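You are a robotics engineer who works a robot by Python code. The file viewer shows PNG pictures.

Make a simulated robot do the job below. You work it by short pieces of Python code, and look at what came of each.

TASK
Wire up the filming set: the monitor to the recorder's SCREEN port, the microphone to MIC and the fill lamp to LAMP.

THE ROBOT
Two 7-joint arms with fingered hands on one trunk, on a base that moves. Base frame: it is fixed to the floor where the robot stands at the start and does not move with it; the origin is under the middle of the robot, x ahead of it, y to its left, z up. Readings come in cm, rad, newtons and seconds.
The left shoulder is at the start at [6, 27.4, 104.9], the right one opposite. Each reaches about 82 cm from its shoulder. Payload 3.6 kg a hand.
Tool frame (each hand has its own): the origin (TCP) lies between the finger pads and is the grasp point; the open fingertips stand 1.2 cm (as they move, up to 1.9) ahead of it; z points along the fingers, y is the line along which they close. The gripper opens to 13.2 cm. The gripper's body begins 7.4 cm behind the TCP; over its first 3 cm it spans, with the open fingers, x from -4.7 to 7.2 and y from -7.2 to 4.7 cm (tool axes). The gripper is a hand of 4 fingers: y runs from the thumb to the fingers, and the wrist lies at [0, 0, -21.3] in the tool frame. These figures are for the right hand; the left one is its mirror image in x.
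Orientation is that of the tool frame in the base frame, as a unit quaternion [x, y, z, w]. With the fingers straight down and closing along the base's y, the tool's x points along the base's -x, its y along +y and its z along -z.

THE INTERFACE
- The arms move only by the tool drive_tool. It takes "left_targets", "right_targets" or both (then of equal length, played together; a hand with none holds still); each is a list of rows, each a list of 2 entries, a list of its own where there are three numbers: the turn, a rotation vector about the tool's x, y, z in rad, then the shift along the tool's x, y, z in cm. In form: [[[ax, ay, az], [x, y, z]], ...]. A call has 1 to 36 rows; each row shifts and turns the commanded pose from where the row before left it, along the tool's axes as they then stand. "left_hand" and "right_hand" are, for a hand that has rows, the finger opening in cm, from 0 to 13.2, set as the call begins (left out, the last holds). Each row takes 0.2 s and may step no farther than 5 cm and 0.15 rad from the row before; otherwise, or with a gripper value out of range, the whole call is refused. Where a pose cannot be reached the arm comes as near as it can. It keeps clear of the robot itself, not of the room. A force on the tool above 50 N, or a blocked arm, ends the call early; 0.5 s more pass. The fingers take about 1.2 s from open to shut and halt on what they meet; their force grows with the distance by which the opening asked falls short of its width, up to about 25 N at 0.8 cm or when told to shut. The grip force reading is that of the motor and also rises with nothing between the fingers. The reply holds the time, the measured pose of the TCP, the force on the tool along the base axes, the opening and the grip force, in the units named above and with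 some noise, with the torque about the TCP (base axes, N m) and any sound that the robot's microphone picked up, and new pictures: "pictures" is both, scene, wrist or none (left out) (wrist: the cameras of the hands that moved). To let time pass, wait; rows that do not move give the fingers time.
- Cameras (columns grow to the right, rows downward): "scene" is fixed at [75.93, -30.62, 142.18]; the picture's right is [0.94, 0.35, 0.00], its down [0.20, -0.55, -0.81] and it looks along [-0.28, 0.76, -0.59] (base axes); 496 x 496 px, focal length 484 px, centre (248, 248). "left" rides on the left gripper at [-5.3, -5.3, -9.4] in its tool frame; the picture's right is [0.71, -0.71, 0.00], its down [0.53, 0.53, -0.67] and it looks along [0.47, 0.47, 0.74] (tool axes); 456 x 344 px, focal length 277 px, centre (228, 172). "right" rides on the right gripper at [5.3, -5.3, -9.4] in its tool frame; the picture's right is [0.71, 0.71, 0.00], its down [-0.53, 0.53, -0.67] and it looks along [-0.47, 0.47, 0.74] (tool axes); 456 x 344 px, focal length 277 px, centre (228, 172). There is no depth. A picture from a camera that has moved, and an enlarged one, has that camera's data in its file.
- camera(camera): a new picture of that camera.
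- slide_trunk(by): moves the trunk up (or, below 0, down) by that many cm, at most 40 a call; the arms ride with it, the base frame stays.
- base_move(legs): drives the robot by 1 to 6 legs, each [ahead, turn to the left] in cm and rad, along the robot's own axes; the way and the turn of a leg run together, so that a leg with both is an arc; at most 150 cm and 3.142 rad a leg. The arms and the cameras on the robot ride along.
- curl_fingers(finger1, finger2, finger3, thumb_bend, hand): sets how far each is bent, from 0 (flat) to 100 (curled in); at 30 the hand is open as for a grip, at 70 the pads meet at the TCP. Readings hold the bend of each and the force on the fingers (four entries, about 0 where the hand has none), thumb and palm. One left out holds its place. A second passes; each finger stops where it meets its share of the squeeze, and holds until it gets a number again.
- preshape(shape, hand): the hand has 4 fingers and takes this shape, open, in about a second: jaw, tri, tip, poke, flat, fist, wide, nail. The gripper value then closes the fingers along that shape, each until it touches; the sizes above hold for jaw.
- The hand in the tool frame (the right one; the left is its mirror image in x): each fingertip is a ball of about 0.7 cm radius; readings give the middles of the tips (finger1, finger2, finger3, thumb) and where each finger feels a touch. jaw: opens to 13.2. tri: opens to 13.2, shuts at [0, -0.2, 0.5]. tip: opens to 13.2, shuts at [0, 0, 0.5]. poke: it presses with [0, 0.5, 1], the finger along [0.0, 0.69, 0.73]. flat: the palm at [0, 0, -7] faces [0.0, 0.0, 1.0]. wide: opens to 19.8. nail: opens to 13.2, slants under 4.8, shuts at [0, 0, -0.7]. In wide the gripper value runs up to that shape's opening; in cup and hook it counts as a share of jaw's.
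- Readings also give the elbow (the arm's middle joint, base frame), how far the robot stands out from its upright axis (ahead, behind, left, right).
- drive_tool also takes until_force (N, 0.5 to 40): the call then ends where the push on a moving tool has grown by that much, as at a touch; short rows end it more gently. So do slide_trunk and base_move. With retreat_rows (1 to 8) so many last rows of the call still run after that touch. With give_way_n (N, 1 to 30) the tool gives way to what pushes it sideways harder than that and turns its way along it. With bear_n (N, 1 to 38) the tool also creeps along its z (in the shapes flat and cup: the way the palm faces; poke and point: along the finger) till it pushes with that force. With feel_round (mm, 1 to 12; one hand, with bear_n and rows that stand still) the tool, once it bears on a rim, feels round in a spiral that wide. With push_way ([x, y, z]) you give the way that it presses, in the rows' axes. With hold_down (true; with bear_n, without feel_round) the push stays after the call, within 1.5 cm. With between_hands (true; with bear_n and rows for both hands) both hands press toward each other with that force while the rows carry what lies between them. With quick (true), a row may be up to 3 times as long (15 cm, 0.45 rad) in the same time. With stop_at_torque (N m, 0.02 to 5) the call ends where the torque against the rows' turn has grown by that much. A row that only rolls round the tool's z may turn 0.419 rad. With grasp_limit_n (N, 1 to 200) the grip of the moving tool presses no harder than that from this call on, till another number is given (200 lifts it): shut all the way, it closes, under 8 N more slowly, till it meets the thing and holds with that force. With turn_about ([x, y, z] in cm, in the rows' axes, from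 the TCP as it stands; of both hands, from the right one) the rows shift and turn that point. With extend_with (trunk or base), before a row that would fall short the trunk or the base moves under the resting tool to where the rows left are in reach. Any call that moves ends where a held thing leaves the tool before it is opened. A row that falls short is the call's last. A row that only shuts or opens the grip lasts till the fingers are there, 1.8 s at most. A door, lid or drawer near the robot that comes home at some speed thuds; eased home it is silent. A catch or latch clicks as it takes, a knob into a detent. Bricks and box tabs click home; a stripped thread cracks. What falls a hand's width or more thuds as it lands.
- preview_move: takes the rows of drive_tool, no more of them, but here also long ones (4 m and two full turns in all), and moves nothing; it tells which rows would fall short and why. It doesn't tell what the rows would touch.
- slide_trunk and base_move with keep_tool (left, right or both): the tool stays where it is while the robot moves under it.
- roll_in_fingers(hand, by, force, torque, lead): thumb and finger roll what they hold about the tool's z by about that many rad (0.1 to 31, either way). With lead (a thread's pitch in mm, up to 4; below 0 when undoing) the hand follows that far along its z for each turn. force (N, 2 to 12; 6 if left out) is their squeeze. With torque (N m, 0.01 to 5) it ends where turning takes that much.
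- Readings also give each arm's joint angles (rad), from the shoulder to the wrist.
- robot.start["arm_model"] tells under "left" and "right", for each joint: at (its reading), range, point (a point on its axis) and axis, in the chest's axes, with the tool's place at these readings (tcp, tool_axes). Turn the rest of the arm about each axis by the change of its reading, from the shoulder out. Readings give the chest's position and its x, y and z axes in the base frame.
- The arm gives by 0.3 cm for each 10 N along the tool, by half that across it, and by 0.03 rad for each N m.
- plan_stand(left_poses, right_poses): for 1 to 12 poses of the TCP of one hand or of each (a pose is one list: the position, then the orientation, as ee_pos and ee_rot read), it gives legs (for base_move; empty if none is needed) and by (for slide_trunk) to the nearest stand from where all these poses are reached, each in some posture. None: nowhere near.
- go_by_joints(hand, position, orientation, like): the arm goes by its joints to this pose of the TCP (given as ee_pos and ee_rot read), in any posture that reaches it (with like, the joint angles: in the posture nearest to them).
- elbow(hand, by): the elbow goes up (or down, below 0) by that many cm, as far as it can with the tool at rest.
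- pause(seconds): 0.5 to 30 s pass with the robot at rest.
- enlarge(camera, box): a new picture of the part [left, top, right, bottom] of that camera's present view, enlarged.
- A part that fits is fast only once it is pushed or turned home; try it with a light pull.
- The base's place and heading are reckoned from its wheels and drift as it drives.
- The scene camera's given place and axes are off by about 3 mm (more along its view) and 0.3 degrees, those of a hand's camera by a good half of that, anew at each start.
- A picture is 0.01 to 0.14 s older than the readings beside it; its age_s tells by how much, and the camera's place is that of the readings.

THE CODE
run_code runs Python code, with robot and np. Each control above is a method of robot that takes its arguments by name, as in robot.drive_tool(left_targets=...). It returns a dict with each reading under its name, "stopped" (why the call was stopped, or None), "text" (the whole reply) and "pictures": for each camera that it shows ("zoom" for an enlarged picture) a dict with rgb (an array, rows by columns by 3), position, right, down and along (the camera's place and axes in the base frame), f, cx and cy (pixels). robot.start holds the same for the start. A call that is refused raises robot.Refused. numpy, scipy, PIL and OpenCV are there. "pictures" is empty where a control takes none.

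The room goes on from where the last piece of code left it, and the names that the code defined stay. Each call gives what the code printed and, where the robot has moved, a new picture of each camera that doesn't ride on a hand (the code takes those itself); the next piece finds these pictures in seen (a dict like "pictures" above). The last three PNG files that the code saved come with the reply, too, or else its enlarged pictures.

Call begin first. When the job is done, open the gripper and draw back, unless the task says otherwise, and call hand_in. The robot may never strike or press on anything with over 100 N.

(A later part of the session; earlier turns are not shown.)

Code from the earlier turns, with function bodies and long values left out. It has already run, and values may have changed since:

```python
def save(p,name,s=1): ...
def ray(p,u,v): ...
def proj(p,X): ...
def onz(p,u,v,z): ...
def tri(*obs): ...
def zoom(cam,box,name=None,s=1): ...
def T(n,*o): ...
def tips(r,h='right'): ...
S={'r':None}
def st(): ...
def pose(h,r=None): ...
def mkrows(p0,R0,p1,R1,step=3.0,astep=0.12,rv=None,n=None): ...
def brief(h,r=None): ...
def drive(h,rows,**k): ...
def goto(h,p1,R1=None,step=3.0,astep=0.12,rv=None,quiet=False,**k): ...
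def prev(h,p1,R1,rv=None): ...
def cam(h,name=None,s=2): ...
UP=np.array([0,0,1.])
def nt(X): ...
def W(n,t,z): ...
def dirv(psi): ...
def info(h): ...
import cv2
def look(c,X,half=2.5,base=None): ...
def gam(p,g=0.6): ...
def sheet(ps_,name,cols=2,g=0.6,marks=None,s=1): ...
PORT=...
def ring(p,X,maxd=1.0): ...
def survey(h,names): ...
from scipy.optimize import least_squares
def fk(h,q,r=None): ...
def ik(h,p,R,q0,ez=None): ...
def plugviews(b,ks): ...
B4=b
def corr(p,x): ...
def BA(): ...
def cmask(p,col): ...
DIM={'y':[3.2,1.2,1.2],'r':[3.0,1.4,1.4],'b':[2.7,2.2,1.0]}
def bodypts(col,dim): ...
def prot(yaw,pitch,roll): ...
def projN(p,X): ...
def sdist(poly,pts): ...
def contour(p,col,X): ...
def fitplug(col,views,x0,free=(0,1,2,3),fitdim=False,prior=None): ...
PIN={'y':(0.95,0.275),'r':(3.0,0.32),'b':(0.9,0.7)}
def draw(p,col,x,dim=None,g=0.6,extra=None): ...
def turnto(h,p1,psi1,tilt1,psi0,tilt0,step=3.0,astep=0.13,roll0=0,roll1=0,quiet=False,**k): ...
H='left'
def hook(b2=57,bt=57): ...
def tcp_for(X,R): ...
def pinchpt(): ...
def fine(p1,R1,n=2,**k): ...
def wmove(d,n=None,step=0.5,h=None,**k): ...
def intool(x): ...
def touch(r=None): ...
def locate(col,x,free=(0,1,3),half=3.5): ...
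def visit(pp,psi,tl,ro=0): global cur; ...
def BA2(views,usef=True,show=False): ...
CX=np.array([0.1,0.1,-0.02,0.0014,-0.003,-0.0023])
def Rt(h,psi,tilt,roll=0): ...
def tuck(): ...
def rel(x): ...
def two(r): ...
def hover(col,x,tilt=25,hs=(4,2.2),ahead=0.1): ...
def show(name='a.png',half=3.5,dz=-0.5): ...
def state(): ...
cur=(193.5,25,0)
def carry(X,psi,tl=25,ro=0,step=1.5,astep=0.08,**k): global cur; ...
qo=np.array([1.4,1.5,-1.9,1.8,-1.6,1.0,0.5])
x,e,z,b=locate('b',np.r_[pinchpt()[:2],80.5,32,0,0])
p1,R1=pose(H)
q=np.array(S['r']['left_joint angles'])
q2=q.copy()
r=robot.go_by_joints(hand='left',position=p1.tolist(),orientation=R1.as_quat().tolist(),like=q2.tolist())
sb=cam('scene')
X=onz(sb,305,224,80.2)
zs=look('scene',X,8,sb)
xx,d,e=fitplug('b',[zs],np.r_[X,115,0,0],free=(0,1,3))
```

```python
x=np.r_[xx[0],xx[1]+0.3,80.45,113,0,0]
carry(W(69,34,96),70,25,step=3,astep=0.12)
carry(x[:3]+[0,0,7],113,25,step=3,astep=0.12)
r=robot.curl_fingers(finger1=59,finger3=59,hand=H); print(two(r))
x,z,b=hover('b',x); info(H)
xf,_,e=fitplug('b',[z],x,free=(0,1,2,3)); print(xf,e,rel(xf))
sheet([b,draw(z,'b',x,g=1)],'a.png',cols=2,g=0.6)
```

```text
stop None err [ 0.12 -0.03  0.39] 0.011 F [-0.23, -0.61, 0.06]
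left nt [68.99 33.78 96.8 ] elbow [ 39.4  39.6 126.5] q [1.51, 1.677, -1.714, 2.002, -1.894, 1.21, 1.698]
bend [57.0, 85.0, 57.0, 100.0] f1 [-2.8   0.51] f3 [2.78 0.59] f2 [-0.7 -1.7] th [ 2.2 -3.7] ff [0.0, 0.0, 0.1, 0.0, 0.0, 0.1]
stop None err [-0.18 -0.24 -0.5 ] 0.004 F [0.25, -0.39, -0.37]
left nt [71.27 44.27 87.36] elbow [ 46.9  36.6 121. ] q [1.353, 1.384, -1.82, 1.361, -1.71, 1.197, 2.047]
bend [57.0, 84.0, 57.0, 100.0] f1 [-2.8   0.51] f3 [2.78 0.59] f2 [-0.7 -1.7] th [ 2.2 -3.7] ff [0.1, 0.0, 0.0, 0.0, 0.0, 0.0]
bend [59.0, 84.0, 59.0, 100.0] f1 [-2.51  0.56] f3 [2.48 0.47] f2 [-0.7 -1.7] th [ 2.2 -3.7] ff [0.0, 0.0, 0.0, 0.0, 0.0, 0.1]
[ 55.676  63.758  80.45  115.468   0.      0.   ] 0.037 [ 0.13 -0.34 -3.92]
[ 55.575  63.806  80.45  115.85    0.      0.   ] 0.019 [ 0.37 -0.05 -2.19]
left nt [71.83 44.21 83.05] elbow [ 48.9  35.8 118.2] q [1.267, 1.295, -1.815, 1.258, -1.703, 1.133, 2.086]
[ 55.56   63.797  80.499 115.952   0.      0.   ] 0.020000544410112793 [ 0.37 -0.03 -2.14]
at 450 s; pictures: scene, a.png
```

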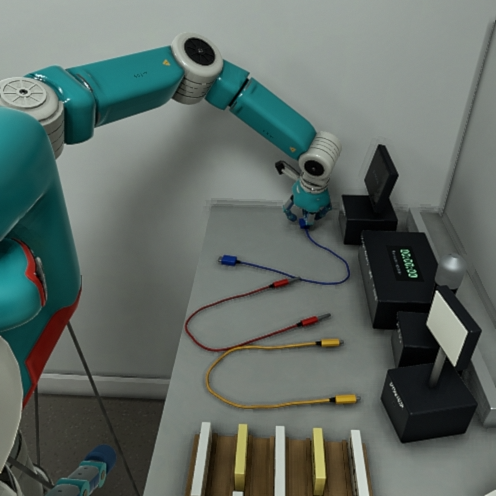

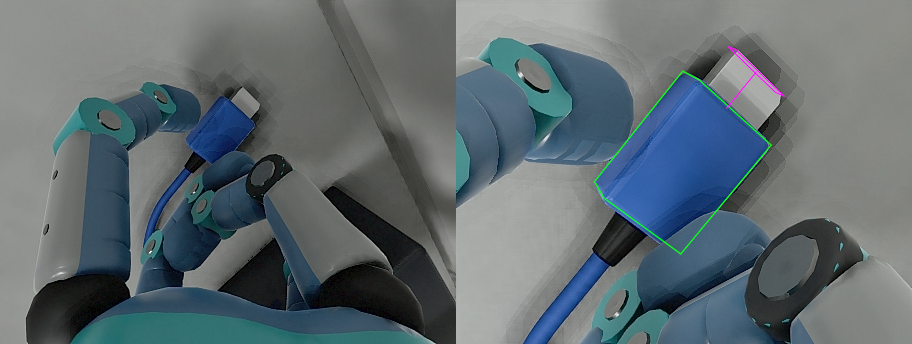

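```python
def grab(x,touchb=64,back=0.15,ahead=0.1):
    global cur
    d=x[:3]-ahead*dirv(x[3])-pinchpt()
    wmove([d[0],d[1],-0.8]); st()
    r=wmove([0,0,-1.8],step=0.1,until_force=1.5); print(r['stopped']); state()
    if pinchpt()[2]>81.4: print('too high'); return
    wmove([0,0,back]); st()
    for b2 in [touchb,touchb+12]:
        r=robot.curl_fingers(finger1=b2,finger3=b2,hand=H); state()
    r=wmove([0,0,0.8],step=0.2); st()
    r=robot.curl_fingers(finger1=84,finger3=84,hand=H); state()
    cur=(x[3],25,0)
grab(x)
b,z,zs=show()
```

```text
stopped in row 11 (left hand): the force on the tool changed by as much as was asked; the commanded pose now lies on the row's line, as far along as the tool got
bend [59.0, 85.0, 59.0, 100.0] f1 [-2.54  0.56] f3 [2.48 0.63] f2 [-0.7 -1.7] th [ 2.2 -3.7] ff [2.2, 0.0, 0.3, 0.1, 0.0, 0.0] F [0.63, 0.55, 2.31] pinch [55.43 63.74 81.11]
['left_touch: [[-2.4, 0.46, 1.32], -, [2.37, 0.45, 1.3], -]']
bend [62.0, 84.0, 64.0, 100.0] f1 [-1.86  0.6 ] f3 [1.7  0.46] f2 [-0.7 -1.8] th [ 2.2 -3.7] ff [3.5, 0.0, 0.1, 0.0, 0.1, 0.0] F [-1.3, -0.53, 3.77] pinch [55.38 63.77 80.94]
['left_touch: [[-1.82, 0.41, 1.42], -, -, -]']
bend [62.0, 85.0, 68.0, 100.0] f1 [-1.85  0.72] f3 [1.06 0.35] f2 [-0.7 -1.7] th [ 2.1 -3.8] ff [11.6, 0.0, 6.7, 0.0, 0.1, 0.0] F [-0.36, -0.44, 4.76] pinch [55.42 63.69 81.07]
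['left_touch: [[-1.45, 0.18, 0.95], -, [0.69, -0.03, 0.51], -]']
bend [61.0, 85.0, 70.0, 100.0] f1 [-2.    0.86] f3 [0.87 0.31] f2 [-0.7 -1.7] th [ 2.2 -3.8] ff [7.4, 0.0, 7.3, 0.1, 0.0, 0.0] F [0.03, 0.11, -0.41] pinch [55.35 63.62 81.52]
['left_touch: [[-1.61, 0.03, 0.7], -, [0.49, 0.05, 0.41], -]']
at 462 s; pictures: scene, a.png
```

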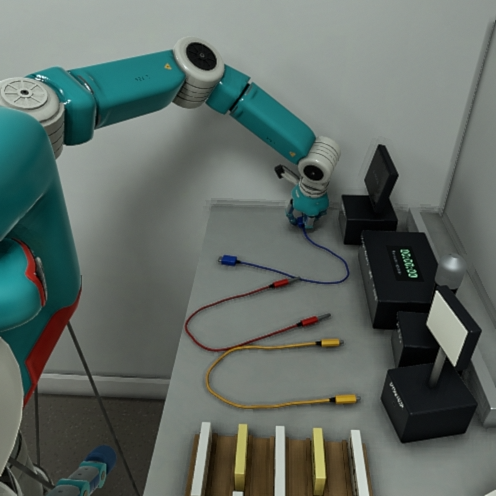

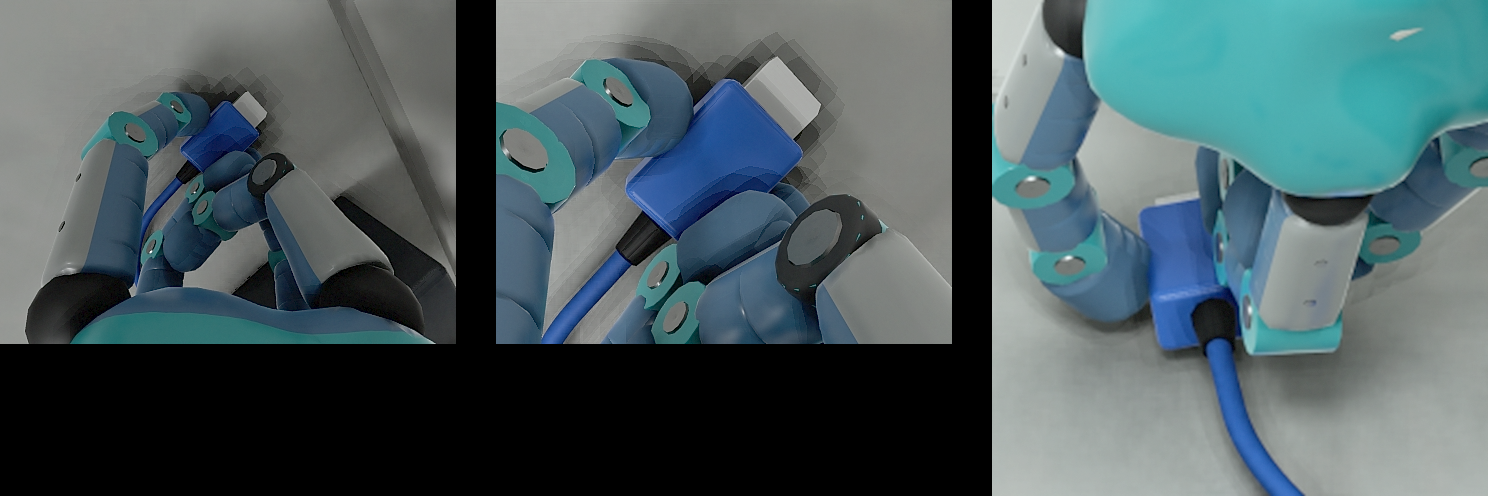

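```python
def ff(): f=S['r'][H+'_finger forces']; return max(f[0],f[2])
def putdown(openb=59):
    r=wmove([0,0,-1.5],step=0.1,until_force=1.2); st()
    for b2 in [openb+2,openb]: r=robot.curl_fingers(finger1=b2,finger3=b2,hand=H)
    st()
def grab(x,touchb=64,back=0.12,ahead=0.1):
    global cur
    d=x[:3]-ahead*dirv(x[3])-pinchpt()
    wmove([d[0],d[1],81.5-pinchpt()[2]]); st()
    r=wmove([0,0,-1.2],step=0.08,until_force=1.2); print(r['stopped']); state()
    zt=pinchpt()[2]
    if zt>81.4: print('too high'); return
    for i in range(6):
        if ff()<0.3 and pinchpt()[2]>zt+back-0.04: break
        wmove([0,0,0.08]); st(); print('  up',pinchpt().round(2),ff())
    for b2 in [touchb-2,touchb,touchb+12]:
        r=robot.curl_fingers(finger1=b2,finger3=b2,hand=H); state()
    r=wmove([0,0,0.8],step=0.2); st()
    r=robot.curl_fingers(finger1=84,finger3=84,hand=H); state()
    cur=(x[3],25,0)
putdown(); wmove([0,0,1.5]); st()
x,e,z,b=locate('b',x); print(x,e,rel(x))
x,z,b=hover('b',x,hs=(2.2,))
grab(x)
b,z,zs=show()
```

```text
[ 55.049  63.46   80.45  115.193   0.      0.   ] 0.0252089964625442 [-0.09  0.4  -2.37]
[ 55.058  63.624  80.45  114.793   0.      0.   ] 0.021 [ 0.16 -0.06 -2.21]
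stopped in row 8 (left hand): the force on the tool changed by as much as was asked; the commanded pose now lies on the row's line, as far along as the tool got
bend [59.0, 85.0, 59.0, 100.0] f1 [-2.4   0.56] f3 [2.38 0.6 ] f2 [-0.7 -1.8] th [ 2.3 -3.7] ff [1.6, 0.0, 0.9, 0.1, 0.1, 0.0] F [-0.02, 0.07, 2.51] pinch [55.13 63.39 81.06]
['left_touch: [[-2.42, 0.47, 1.24], -, [2.41, 0.33, 1.21], -]']
  up [55.1  63.38 81.01] 1.9
  up [55.09 63.45 81.06] 0.0
  up [55.22 63.44 81.07] 0.0
  up [55.15 63.59 81.03] 0.1
  up [55.06 63.41 81.23] 0.0
bend [62.0, 84.0, 62.0, 100.0] f1 [-2.03  0.43] f3 [2.05 0.45] f2 [-0.6 -1.8] th [ 2.3 -3.7] ff [0.0, 0.0, 0.0, 0.1, 0.0, 0.1] F [0.22, 0.08, 0.11] pinch [55.06 63.4  81.22]
[]
bend [64.0, 85.0, 64.0, 100.0] f1 [-1.66  0.55] f3 [1.71 0.48] f2 [-0.7 -1.7] th [ 2.3 -3.7] ff [0.2, 0.1, 0.1, 0.1, 0.0, 0.0] F [-0.23, 0.02, -0.02] pinch [55.06 63.4  81.22]
[]
bend [65.0, 84.0, 65.0, 100.0] f1 [-1.47  0.56] f3 [1.55 0.6 ] f2 [-0.7 -1.7] th [ 2.3 -3.7] ff [6.9, 0.0, 7.1, 0.0, 0.0, 0.0] F [0.59, 0.02, -0.29] pinch [55.06 63.4  81.23]
['left_touch: [[-1.1, -0.02, 0.57], -, [1.03, 0.01, 0.6], -]']
bend [65.0, 85.0, 65.0, 100.0] f1 [-1.47  0.56] f3 [1.55 0.6 ] f2 [-0.7 -1.7] th [ 2.3 -3.7] ff [8.2, 0.1, 8.4, 0.1, 0.1, 0.0] F [-0.03, -0.01, -0.02] pinch [55.04 63.42 81.89]
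['left_touch: [[-1.05, -0.04, 0.52], -, [1.18, 0.0, 0.54], -]']
at 491 s; pictures: scene, a.png
```

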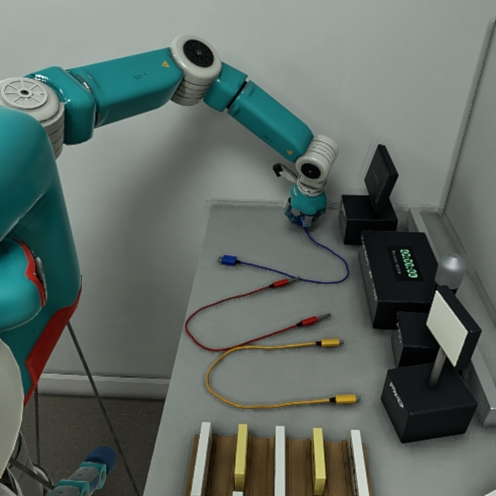

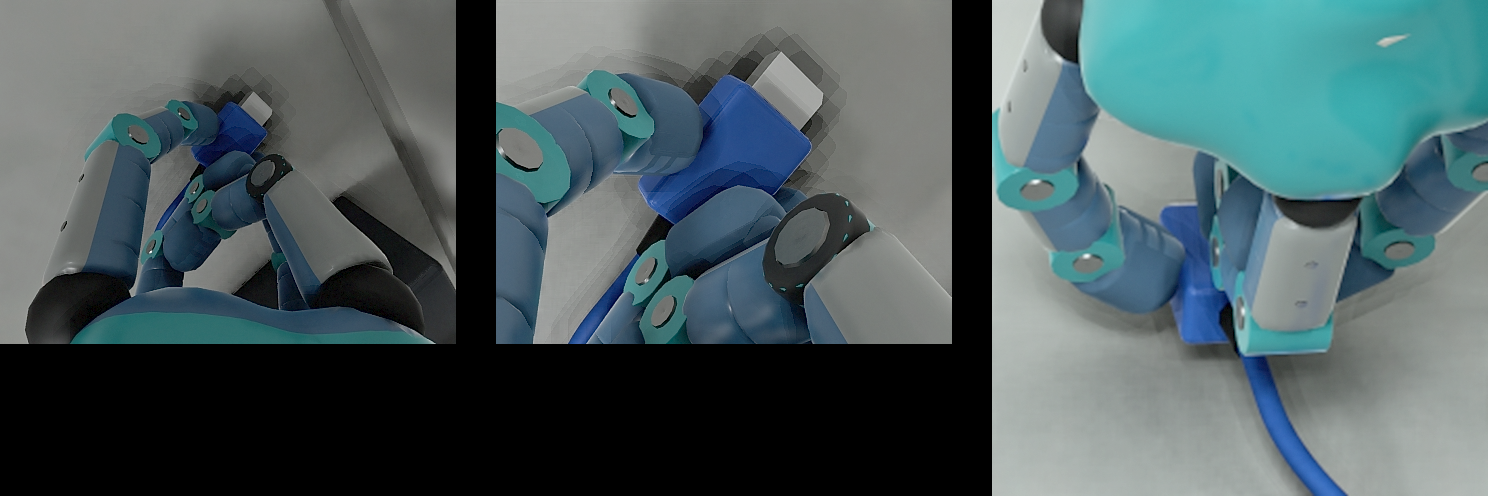

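```python
wmove([0,0,2.5],step=0.8); st()
carry(W(72,43,84.3),65)
carry(PORT['MON']-4.5*dirv(18.3)+[0,0,0.3],18.3)
robot.pause(seconds=1)
def pair(Xc,half=2.6):
    b=cam(H); z=corr(look(H,Xc,half,b),CX); zs=look('scene',Xc,half+0.8); return b,z,zs
b,z,zs=pair(PORT['MON']-2.5*dirv(18.3),3.6)
sheet([z,zs],'a.png',cols=2,g=0.55,s=1.6); save(b,'b.png',1)
```

```text
stop None err [ 0.07 -0.03  0.21] 0.002 F [0.13, -0.07, -0.19]
left nt [71.93 42.81 84.92] elbow [ 42.6  39.1 121.2] q [1.265, 1.532, -1.822, 1.593, -1.923, 0.789, 1.464]
bend [65.0, 85.0, 65.0, 100.0] f1 [-1.47  0.56] f3 [1.55 0.6 ] f2 [-0.7 -1.7] th [ 2.2 -3.8] ff [8.4, 0.0, 8.3, 0.1, 0.0, 0.0]
stop None err [-0.06 -0.05  0.1 ] 0.007 F [0.29, -0.11, -0.06]
left nt [75.14 42.33 84.77] elbow [ 41.7  39.6 119.8] q [1.122, 1.534, -1.686, 1.386, -1.295, 0.529, 0.044]
bend [65.0, 85.0, 65.0, 100.0] f1 [-1.47  0.56] f3 [1.55 0.6 ] f2 [-0.7 -1.7] th [ 2.2 -3.8] ff [8.3, 0.0, 8.4, 0.1, 0.1, 0.1]
at 500 s; pictures: scene, a.png, b.png
```

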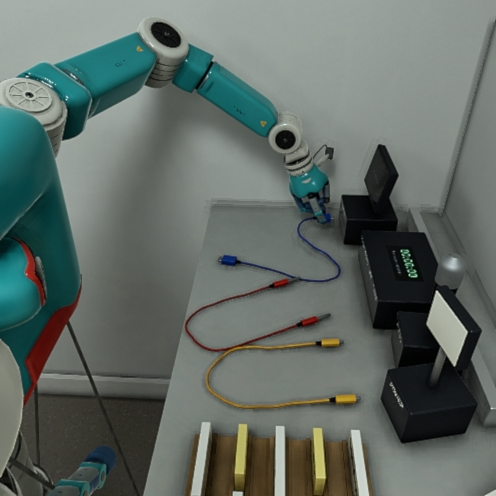

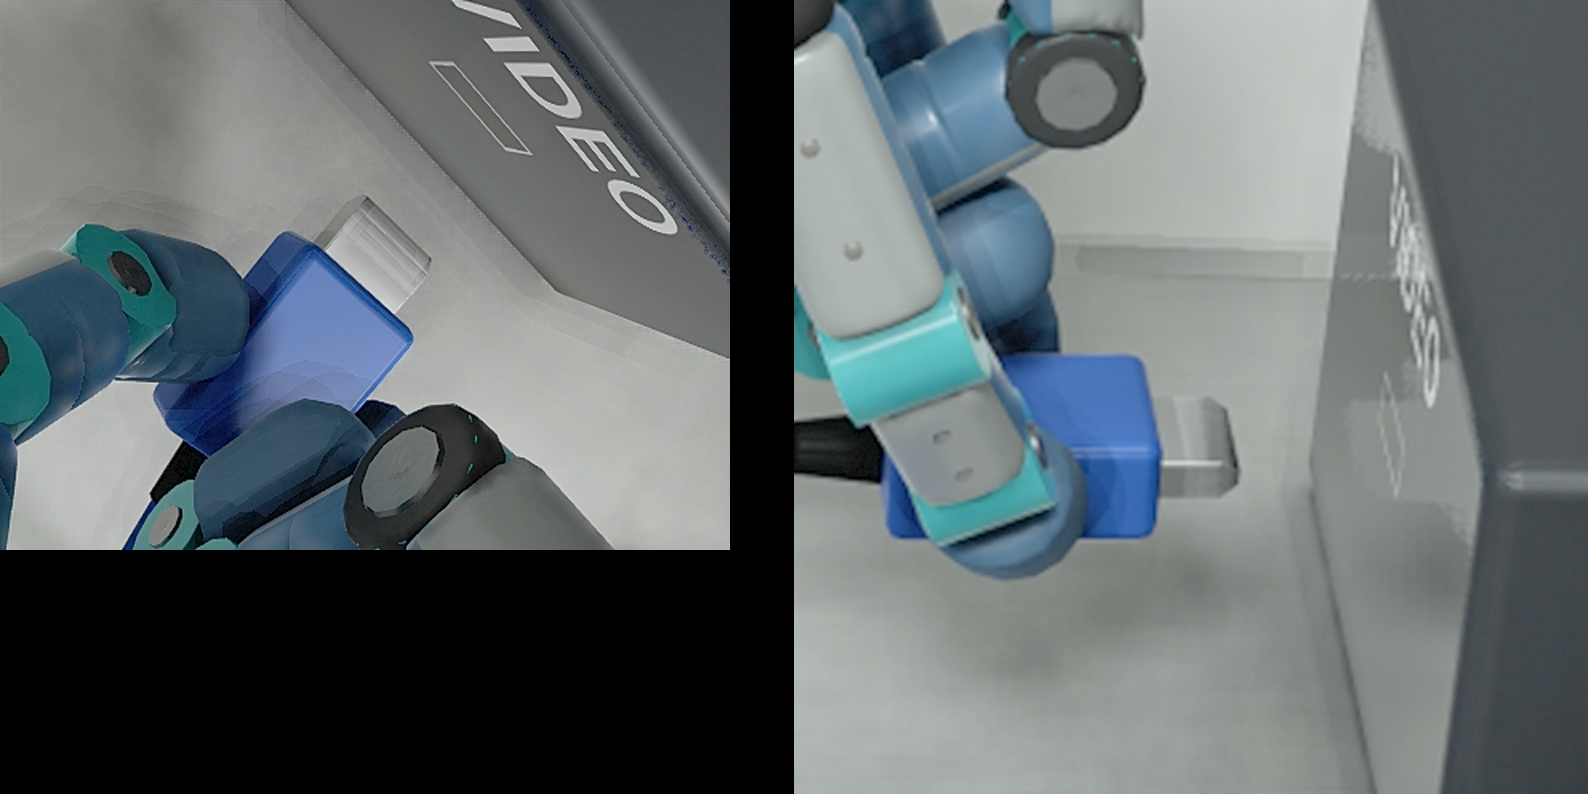

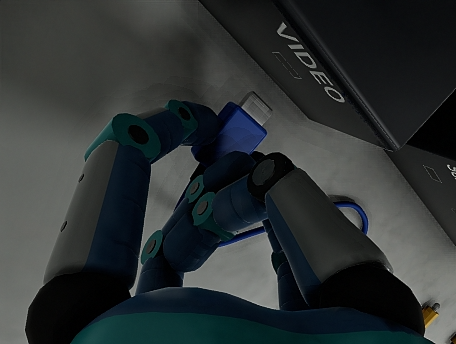

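```python
def cmask(p,col):
    im=cv2.GaussianBlur(p['rgb'].astype(np.float32),(0,0),0.8)+1; r,g,b=im[...,0],im[...,1],im[...,2]
    if col=='y': return (b<0.6*r)&(g>0.5*r)&(r>25)
    if col=='r': return (g<0.55*r)&(b<0.6*r)&(r>20)
    if col=='b': return (g<0.575*b)&(b>22)&(r<0.5*b)
def shift(p,X,u,v):
    o,d=ray(p,u,v); e=(X-o)-d*((X-o)@d); q=dict(p); q['position']=p['position']+e; return q,e
def align(col,z,zs,uvh,uvs,port,psi,x0=None,free=(0,1,2,3,4,5),name='a.png'):
    Xp=onz(z,*uvh,PORT[port][2]); zs2,e=shift(zs,Xp,*uvs)
    p,R=pose(H)
    if x0 is None: x0=np.r_[pinchpt()+[0,0,-0.35],cur[0],cur[1]-25,cur[2]]
    x,_,er=fitplug(col,[z,zs2],x0,free=free)
    d=dirv(psi); l=np.cross(UP,d); tip=x[:3]+prot(*x[3:6]).apply([DIM[col][0]/2+PIN[col][0],0,0])
    o=tip-Xp; off=np.array([o@d,o@l,o[2]])
    print('port',Xp,'scene shift',e,'fit',x,round(er,3)); print('tip-port fwd,left,up',off.round(2),'yaw err',round(x[3]-psi,1),'rel',rel(x))
    sheet([draw(z,col,x,g=0.55,extra=Xp),draw(zs2,col,x,g=0.55,extra=Xp)],name,cols=2,g=1,s=1.6)
    return x,off,Xp,zs2
x,off,Xp,zs2=align('b',z,zs,(479/1.6,107/1.6),(597/1.6,436/1.6),'MON',18.3)
for zz in [80.0]:
    a=onz(z,315/1.6,0,zz); c=onz(z,555/1.6,291/1.6,zz); print('face heading',np.degrees(np.arctan2(*(a-c)[1::-1]))-90)
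a=onz(z,439/1.6,62/1.6,84); c=onz(z,519/1.6,152/1.6,84); print('port heading',np.degrees(np.arctan2(*(a-c)[1::-1]))-90,np.linalg.norm(a-c))
```

```text
port [63.935 64.123 83.962] scene shift [0.099 0.324 0.5  ] fit [60.05  62.596 83.93  19.684 -2.454 -1.54 ] 0.09
tip-port fwd,left,up [-1.82 -0.17 -0.13] yaw err 1.4 rel [ 0.4  -0.04 -0.43]
face heading 15.29593208551698
port heading 18.861843828132024 1.6438764726116406
at 500 s; pictures: a.png
```

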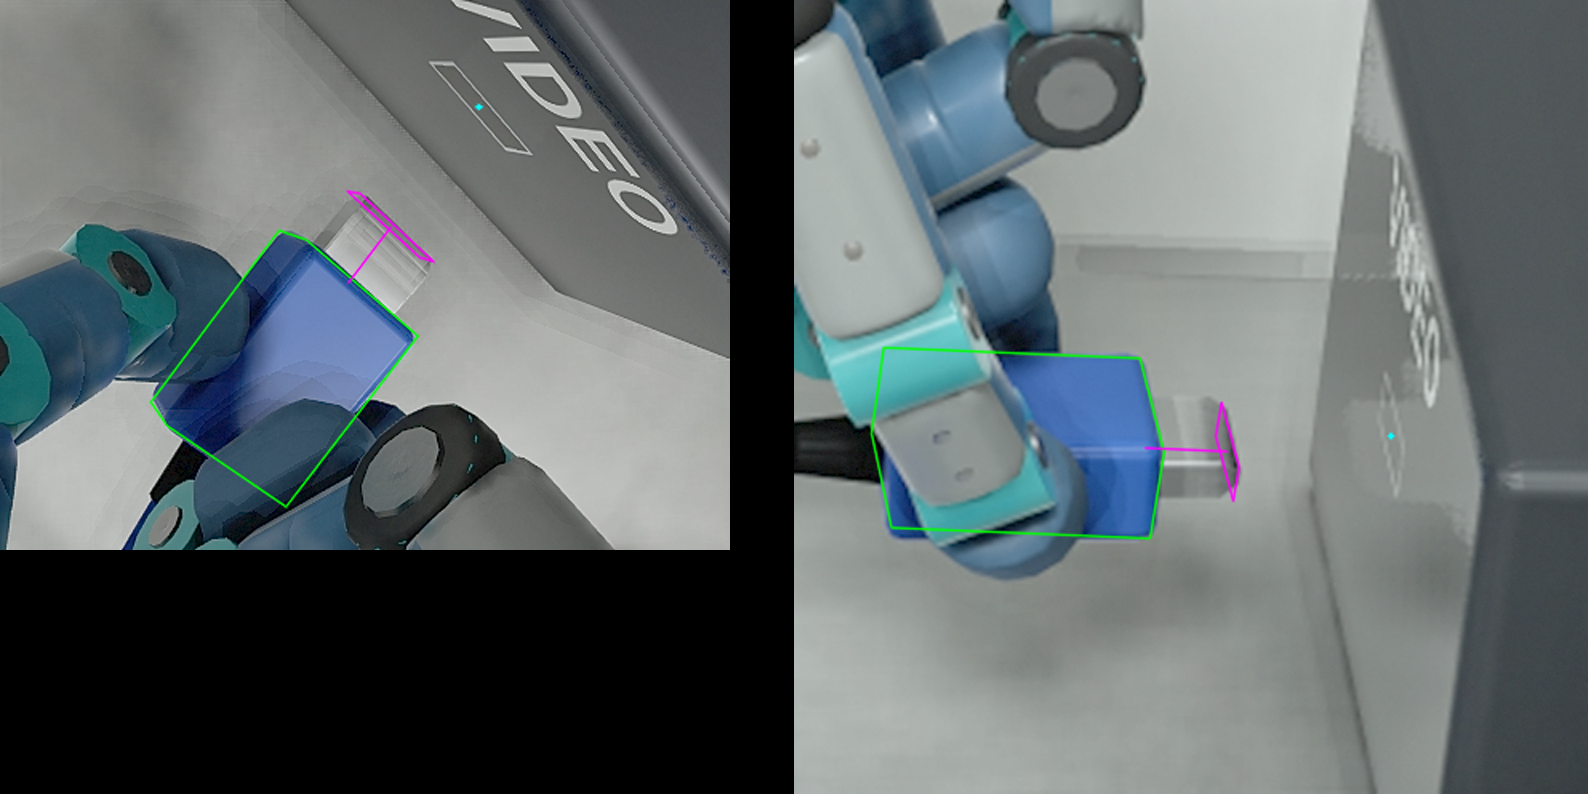

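```python
_fit0=fitplug
def fitplug(col,views,x0,free=(0,1,2,3),fitdim=False):
    if fitdim: return _fit0(col,views,x0,free,fitdim)
    x0=np.array(x0,float); cs=[contour(p,col,x0[:3]) for p in views]; free=list(free); B=bodypts(col,DIM[col])
    def f(v):
        x=x0.copy(); x[free]=v; P=prot(*x[3:6]).apply(B)+x[:3]
        return np.concatenate([(sdist(projN(p,P),c[0])+0.5)/c[1] for p,c in zip(views,cs) if c is not None])
    xs=np.array([1,1,1,20,20,20])[free]
    def g(v,s):
        r=f(v); return np.where(r<0,s*np.tanh(r/s),np.sign(r)*np.sqrt(2*(s*2)**2*(np.sqrt(1+(r/(2*s))**2)-1)))
    v=x0[free]
    for s in [0.4,0.15,0.07,0.04,0.025]: v=least_squares(g,v,args=(s,),x_scale=xs).x
    x=x0.copy(); x[free]=v; r=f(v); return x,np.array(DIM[col]),float(np.mean(np.abs(r)<0.03))
x,off,Xp,zs2=align('b',z,zs,(479/1.6,107/1.6),(597/1.6,436/1.6),'MON',18.3)
def heading(p,a,c,zz,s=1.6):
    A=onz(p,a[0]/s,a[1]/s,zz); C=onz(p,c[0]/s,c[1]/s,zz); return (np.degrees(np.arctan2(*(A-C)[1::-1]))-90+90)%180-90
print(heading(z,(285,0),(555,291),80))
def facehead(p,port,psi,half,ztab=None):
    # bottom edge of the device front, from the dark-light step
    g=cv2.GaussianBlur(cv2.cvtColor(p['rgb'],cv2.COLOR_RGB2GRAY).astype(np.float32),(0,0),0.8)
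    from scipy.ndimage import map_coordinates
    d=dirv(psi); l=np.cross(UP,d); P0=PORT[port]-[0,0,4.0]; pts=[]
    for s in np.linspace(half[0],half[1],30):
        a=np.linspace(-1,1,101); X=P0+s*l+a[:,None]*d; uv=projN(p,X)-0.5
        if (uv<1).any() or (uv>[g.shape[1]-2,g.shape[0]-2]).any(): continue
        v=map_coordinates(g,[uv[:,1],uv[:,0]],order=1); gr=-np.gradient(np.log(v+10)); i=gr.argmax(); pts.append((s,a[i]))
    pts=np.array(pts)
    if len(pts)<8: return None
    s=least_squares(lambda c:c[0]*pts[:,0]+c[1]-pts[:,1],[0,np.median(pts[:,1])],loss='cauchy',f_scale=0.03)
    return round(psi-np.degrees(np.arctan(s.x[0])),2),round(s.x[1],2),round(np.median(np.abs(s.fun)),3),len(pts)
print(facehead(corr(b,CX),'MON',18.3,(-4.5,4.5)))
for bb in [B0,B1,B2,B3,B4]:
    print([facehead(corr(bb,CX),k,ps_,hf) for k,ps_,hf in [('MON',18.3,(-4.5,4.5)),('MIC',17,(-7,12)),('AUDIO',14,(-3.2,3.2)),('POWER',30,(-3.2,3.2))]])
```

```text
port [63.935 64.123 83.962] scene shift [0.099 0.324 0.5  ] fit [60.057 62.658 84.133 18.338 -3.056 21.918] 0.223
tip-port fwd,left,up [-1.79 -0.17  0.04] yaw err 0.0 rel [ 0.42  0.02 -0.23]
18.06069121533173
(np.float64(18.17), np.float64(0.15), np.float64(0.007), 26)
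[None, (np.float64(16.68), np.float64(0.43), np.float64(0.056), 15), (np.float64(13.72), np.float64(0.41), np.float64(0.047), 30), (np.float64(29.88), np.float64(0.24), np.float64(0.043), 30)]
[None, (np.float64(16.83), np.float64(0.37), np.float64(0.045), 30), (np.float64(13.44), np.float64(0.32), np.float64(0.053), 30), (np.float64(29.27), np.float64(0.15), np.float64(0.041), 30)]
[(np.float64(27.26), np.float64(-0.02), np.float64(0.128), 13), (np.float64(16.91), np.float64(0.48), np.float64(0.032), 30), (np.float64(12.98), np.float64(0.5), np.float64(0.048), 30), (np.float64(62.65), np.float64(1.8), np.float64(0.033), 9)]
[(np.float64(18.01), np.float64(0.45), np.float64(0.038), 30), (np.float64(17.07), np.float64(0.35), np.float64(0.05), 30), (np.float64(33.94), np.float64(0.65), np.float64(0.267), 10), None]
[(np.float64(18.36), np.float64(0.48), np.float64(0.054), 30), (np.float64(17.13), np.float64(0.35), np.float64(0.021), 30), None, None]
at 500 s; pictures: a.png
```

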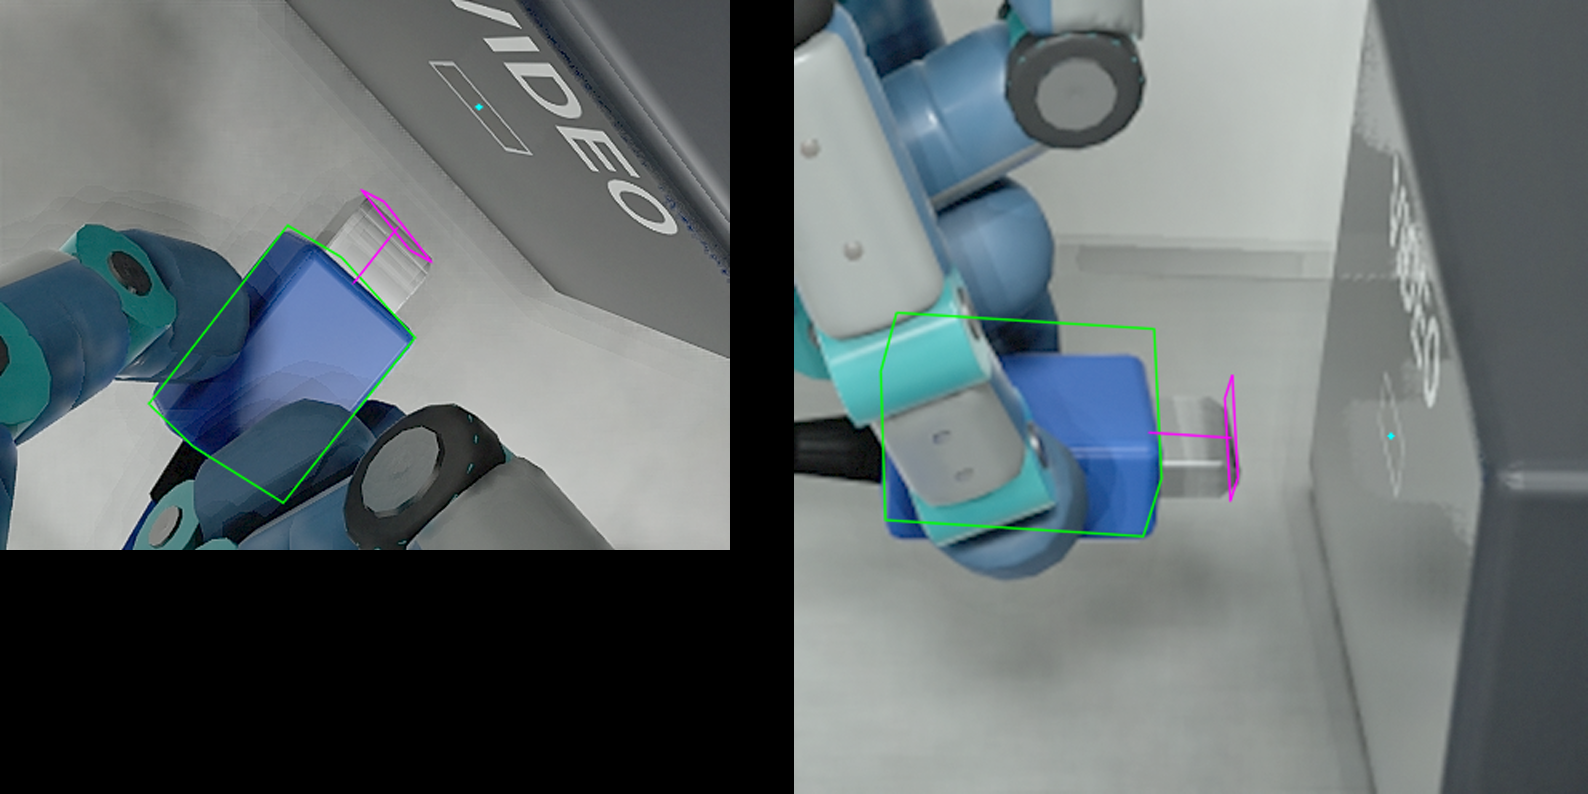

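```python
def maskview(p,col):
    q=dict(p); im=gam(p,0.55).copy(); m=cmask(p,col).astype(np.uint8); cs,_=cv2.findContours(m,cv2.RETR_LIST,cv2.CHAIN_APPROX_NONE); cv2.drawContours(im,cs,-1,(255,0,0),1); q['rgb']=im; return q
sheet([maskview(z,'b'),maskview(zs,'b')],'a.png',g=1,s=1.6)
for p,pts in [(z,[(340,320),(270,280),(190,420),(385,410),(280,470),(200,300)]),(zs,[(300,400),(330,500),(230,320),(220,550),(100,520),(200,250)])]:
    print([p['rgb'][int(v/1.6)-2:int(v/1.6)+3,int(u/1.6)-2:int(u/1.6)+3].mean((0,1)).round().tolist() for u,v in pts])
```

```text
[[55.0, 81.0, 148.0], [7.0, 19.0, 50.0], [3.0, 12.0, 49.0], [2.0, 4.0, 11.0], [18.0, 34.0, 49.0], [10.0, 25.0, 38.0]]
[[28.0, 63.0, 146.0], [15.0, 48.0, 126.0], [3.0, 9.0, 21.0], [49.0, 79.0, 105.0], [10.0, 37.0, 103.0], [62.0, 97.0, 129.0]]
at 500 s; pictures: a.png
```

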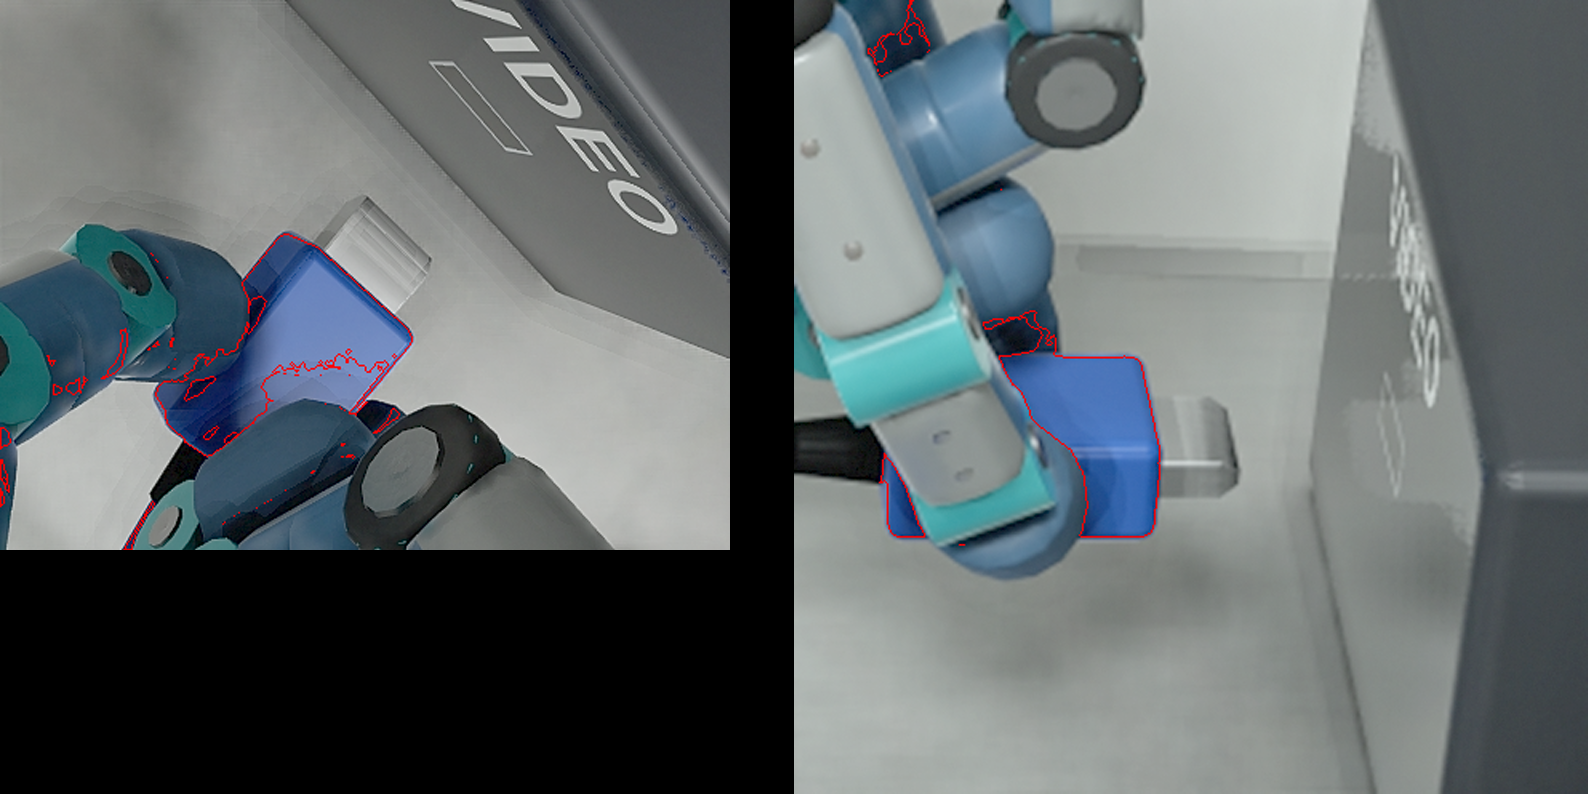

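```python
def cmask(p,col):
    im=cv2.GaussianBlur(p['rgb'].astype(np.float32),(0,0),0.8)+1; r,g,b=im[...,0],im[...,1],im[...,2]
    if col=='y': return (b<0.6*r)&(g>0.5*r)&(r>25)
    if col=='r': return (g<0.55*r)&(b<0.6*r)&(r>20)
    if col=='b': return (b-g>1.7*(g-r))&(b-g>15)&(g<0.68*b)
def contour(p,col,X):
    m=cmask(p,col).astype(np.uint8); sc=p['f']/((X-p['position'])@p['along'])
    im=cv2.GaussianBlur(p['rgb'].astype(np.float32),(0,0),1.0); mx=im.max(2); mn=im.min(2)
    grey=((mx-mn)<0.2*mx+2)&(mx>22)
    m=cv2.morphologyEx(m,cv2.MORPH_OPEN,np.ones((3,3),np.uint8))
    cs,_=cv2.findContours(m,cv2.RETR_EXTERNAL,cv2.CHAIN_APPROX_NONE)
    cs=[c[:,0] for c in cs if cv2.contourArea(c)>0.08*sc*sc]
    if not cs: return None
    pts=np.concatenate(cs); Hh,Wd=m.shape
    sm=cv2.GaussianBlur(m.astype(np.float32),(0,0),2); gy,gx=np.gradient(sm)
    nn=-np.c_[gx[pts[:,1],pts[:,0]],gy[pts[:,1],pts[:,0]]]; nn/=np.linalg.norm(nn,axis=1)[:,None]+1e-9
    o=np.round(pts+nn*5).astype(int); ok=(o[:,0]>=0)&(o[:,1]>=0)&(o[:,0]<Wd)&(o[:,1]<Hh)&(np.linalg.norm(pts-proj(p,X),axis=1)<2.3*sc)
    pts=pts[ok];o=o[ok]; pts=pts[grey[o[:,1],o[:,0]]]
    if len(pts)<10: return None
    return pts[::2]+0.5,sc
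def fitplug(col,views,x0,free=(0,1,2,3),fitdim=False):
    x0=np.array(x0,float); cs=[contour(p,col,x0[:3]) for p in views]; free=list(free); B=bodypts(col,DIM[col])
    def f(v):
        x=x0.copy(); x[free]=v; P=prot(*x[3:6]).apply(B)+x[:3]
        return np.concatenate([(sdist(projN(p,P),c[0])+0.5)/c[1] for p,c in zip(views,cs) if c is not None]+[(v-x0[free])*np.array([.02,.02,.02,.003,.003,.003])[free]])
    xs=np.array([1,1,1,20,20,20])[free]; v=x0[free]
    for s in [0.2,0.07,0.03]: v=least_squares(f,v,x_scale=xs,loss='cauchy',f_scale=s).x
    x=x0.copy(); x[free]=v; r=f(v); return x,np.array(DIM[col]),float(np.median(np.abs(r)))
x,off,Xp,zs2=align('b',z,zs,(479/1.6,107/1.6),(597/1.6,436/1.6),'MON',18.2)
```

```text
port [63.935 64.123 83.962] scene shift [0.099 0.324 0.5  ] fit [60.072 62.599 83.882 19.156  0.325  0.669] 0.011
tip-port fwd,left,up [-1.79 -0.2  -0.07] yaw err 1.0 rel [ 0.42 -0.04 -0.48]
at 500 s; pictures: a.png
```

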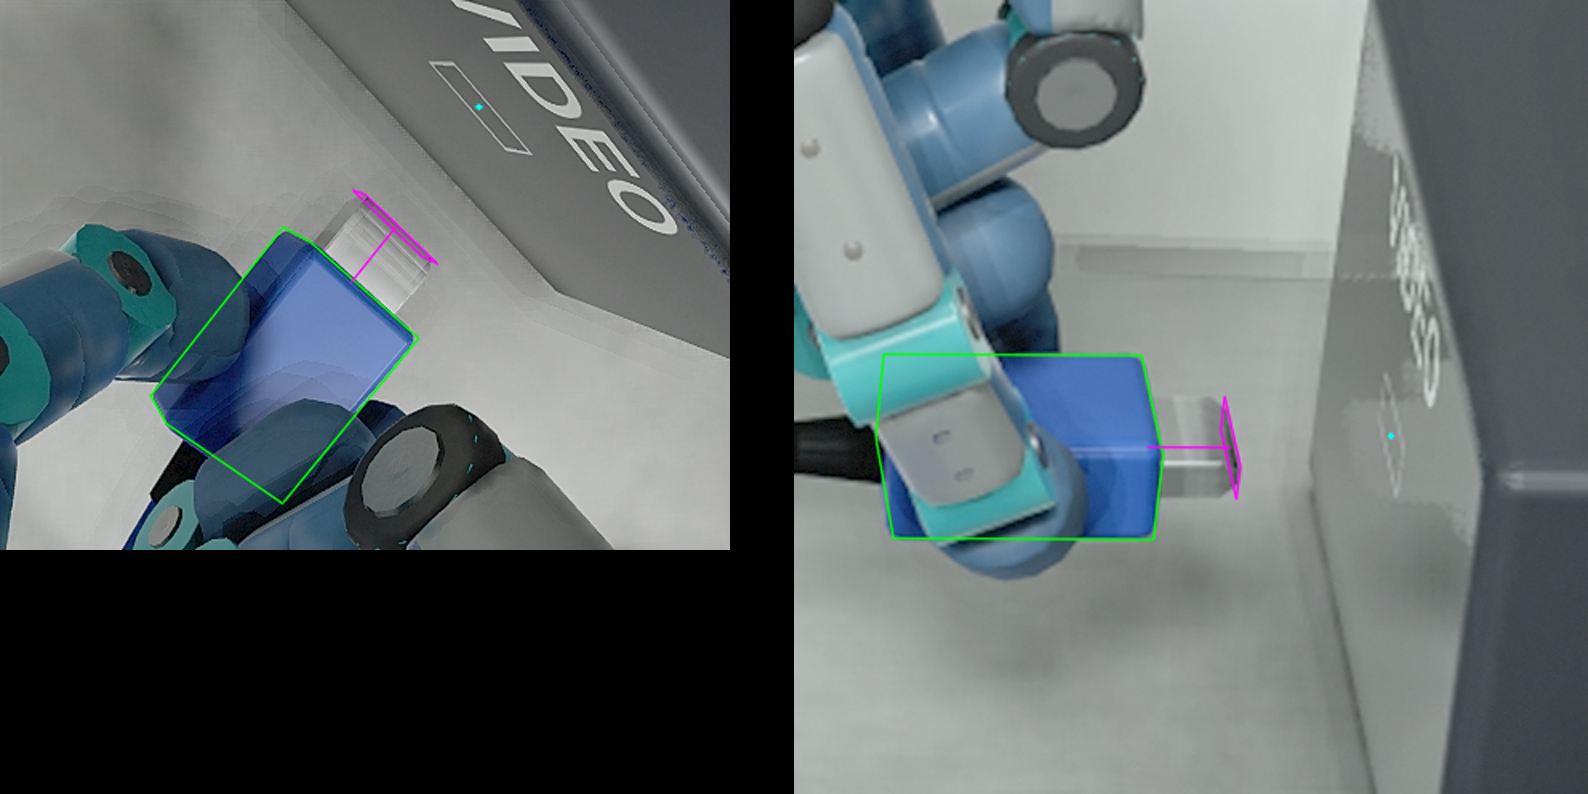

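```python
def tipof(col,x): return x[:3]+prot(*x[3:6]).apply([DIM[col][0]/2+PIN[col][0],0,0])
def correct(col,x,off,psi,gap,angles=(1,1,1)):
    global cur
    d=dirv(psi); l=np.cross(UP,d); p,R=pose(H); tip=tipof(col,x)
    want=prot(psi if angles[0] else x[3],0 if angles[1] else x[4],0 if angles[2] else x[5])
    dR=want*prot(*x[3:6]).inv()
    tip1=tip+d*(-gap-off[0])-l*off[1]-UP*off[2]
    p1=tip1+dR.apply(p-tip); R1=dR*R
    drive(H,mkrows(p,R,p1,R1,0.4,0.03)); robot.pause(seconds=0.7); st()
    cur=(cur[0]+(psi-x[3] if angles[0] else 0),cur[1]-(x[4] if angles[1] else 0),cur[2]-(x[5] if angles[2] else 0))
    x1=x.copy(); x1[:3]=tip1+dR.apply(x[:3]-tip); e=want.as_euler('ZYX',degrees=True); x1[3:]=[e[0],-e[1],e[2]]
    return x1
x1=correct('b',x,off,18.2,0.6)
b,z,zs=pair(Xp-1.8*dirv(18.2),3.0)
sheet([z,zs],'a.png',cols=2,g=0.55,s=1.6,marks=[Xp,Xp-[0.099,0.324,0.5]])
print(ring(z,Xp))
```

```text
(np.float64(0.7763542222011848), array([337.348,  86.732]), np.float64(0.0929676887667393), array([[[323,  74]],

       [[324,  73]],

       [[325,  73]],

       [[326,  74]],

       [[326,  75]],

       [[326,  76]],

       [[327,  76]],

       [[328,  77]],

       [[329,  77]],

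       [[330,  77]],

       [[331,  77]],

       [[332,  78]],

       [[333,  78]],

       [[334,  79]],

       [[335,  79]],

       [[336,  79]],

       [[337,  79]],

       [[338,  80]],

       [[339,  80]],

       [[340,  81]],

       [[341,  82]],

       [[342,  83]],

       [[343,  84]],

       [[344,  85]],

       [[345,  86]],

       [[346,  87]],

       [[347,  88]],

       [[347,  89]],

       [[348,  90]],

       [[349,  91]],

       [[350,  92]],

       [[351,  93]],

       [[352,  94]],

       [[352,  95]],

       [[353,  96]],

       [[353,  97]],

       [[352,  98]],

       [[351,  99]],

       [[350,  99]],

       [[349,  99]],

       [[348,  98]],

       [[347,  98]],

       [[346,  98]],

       [[345,  97]],

       [[344,  97]],

       [[343,  96]],

       [[342,  96]],

       [[341,  95]],

       [[340,  95]],

       [[339,  94]],

       [[338,  93]],

       [[337,  93]],

       [[336,  92]],

       [[335,  91]],

       [[334,  90]],

       [[333,  90]],

       [[332,  89]],

       [[331,  88]],

       [[330,  87]],

       [[329,  86]],

       [[328,  85]],

       [[327,  84]],

       [[326,  83]],

       [[325,  82]],

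       [[324,  81]],

       [[323,  80]],

       [[322,  79]],

       [[321,  78]],

       [[320,  77]],

       [[319,  76]],

       [[318,  75]],

       [[319,  74]],

       [[320,  74]],

       [[321,  75]],

       [[322,  75]],

       [[323,  75]]], dtype=int32))
at 502 s; pictures: scene, a.png
```

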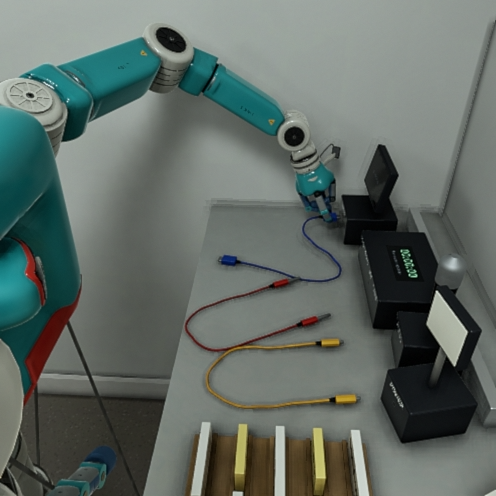

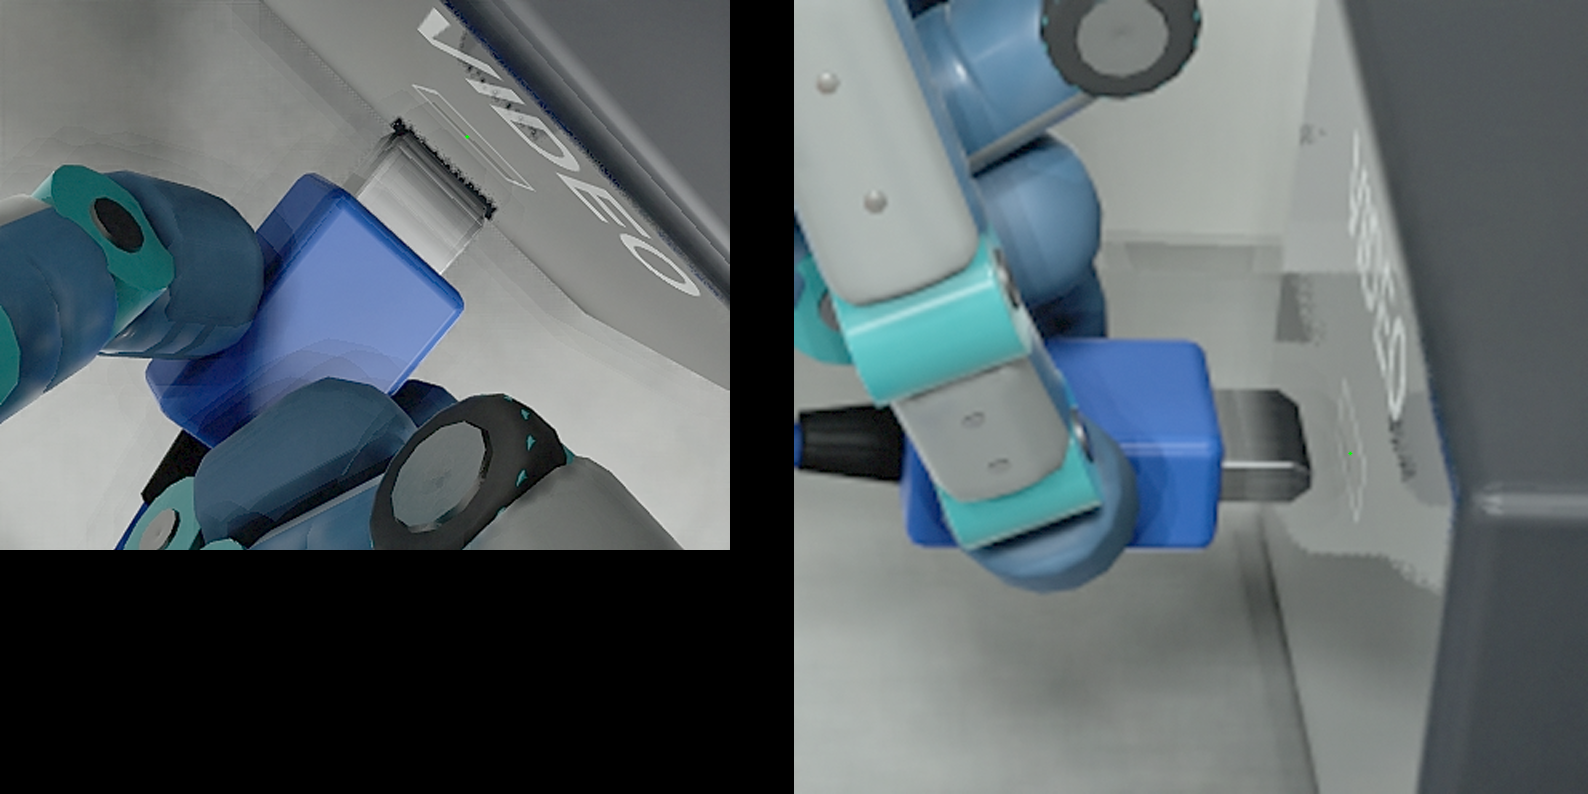

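```python
x,off,Xp,zs2=align('b',z,zs,(471.5/1.6,135.5/1.6),(557/1.6,453/1.6),'MON',18.2,x0=x1)
```

```text
port [63.983 64.108 83.962] scene shift [0.14  0.32  0.487] fit [61.296 63.256 83.998 18.322  0.127  0.122] 0.013
tip-port fwd,left,up [-0.46  0.04  0.04] yaw err 0.1 rel [ 0.3  -0.16 -0.51]
at 502 s; pictures: a.png
```

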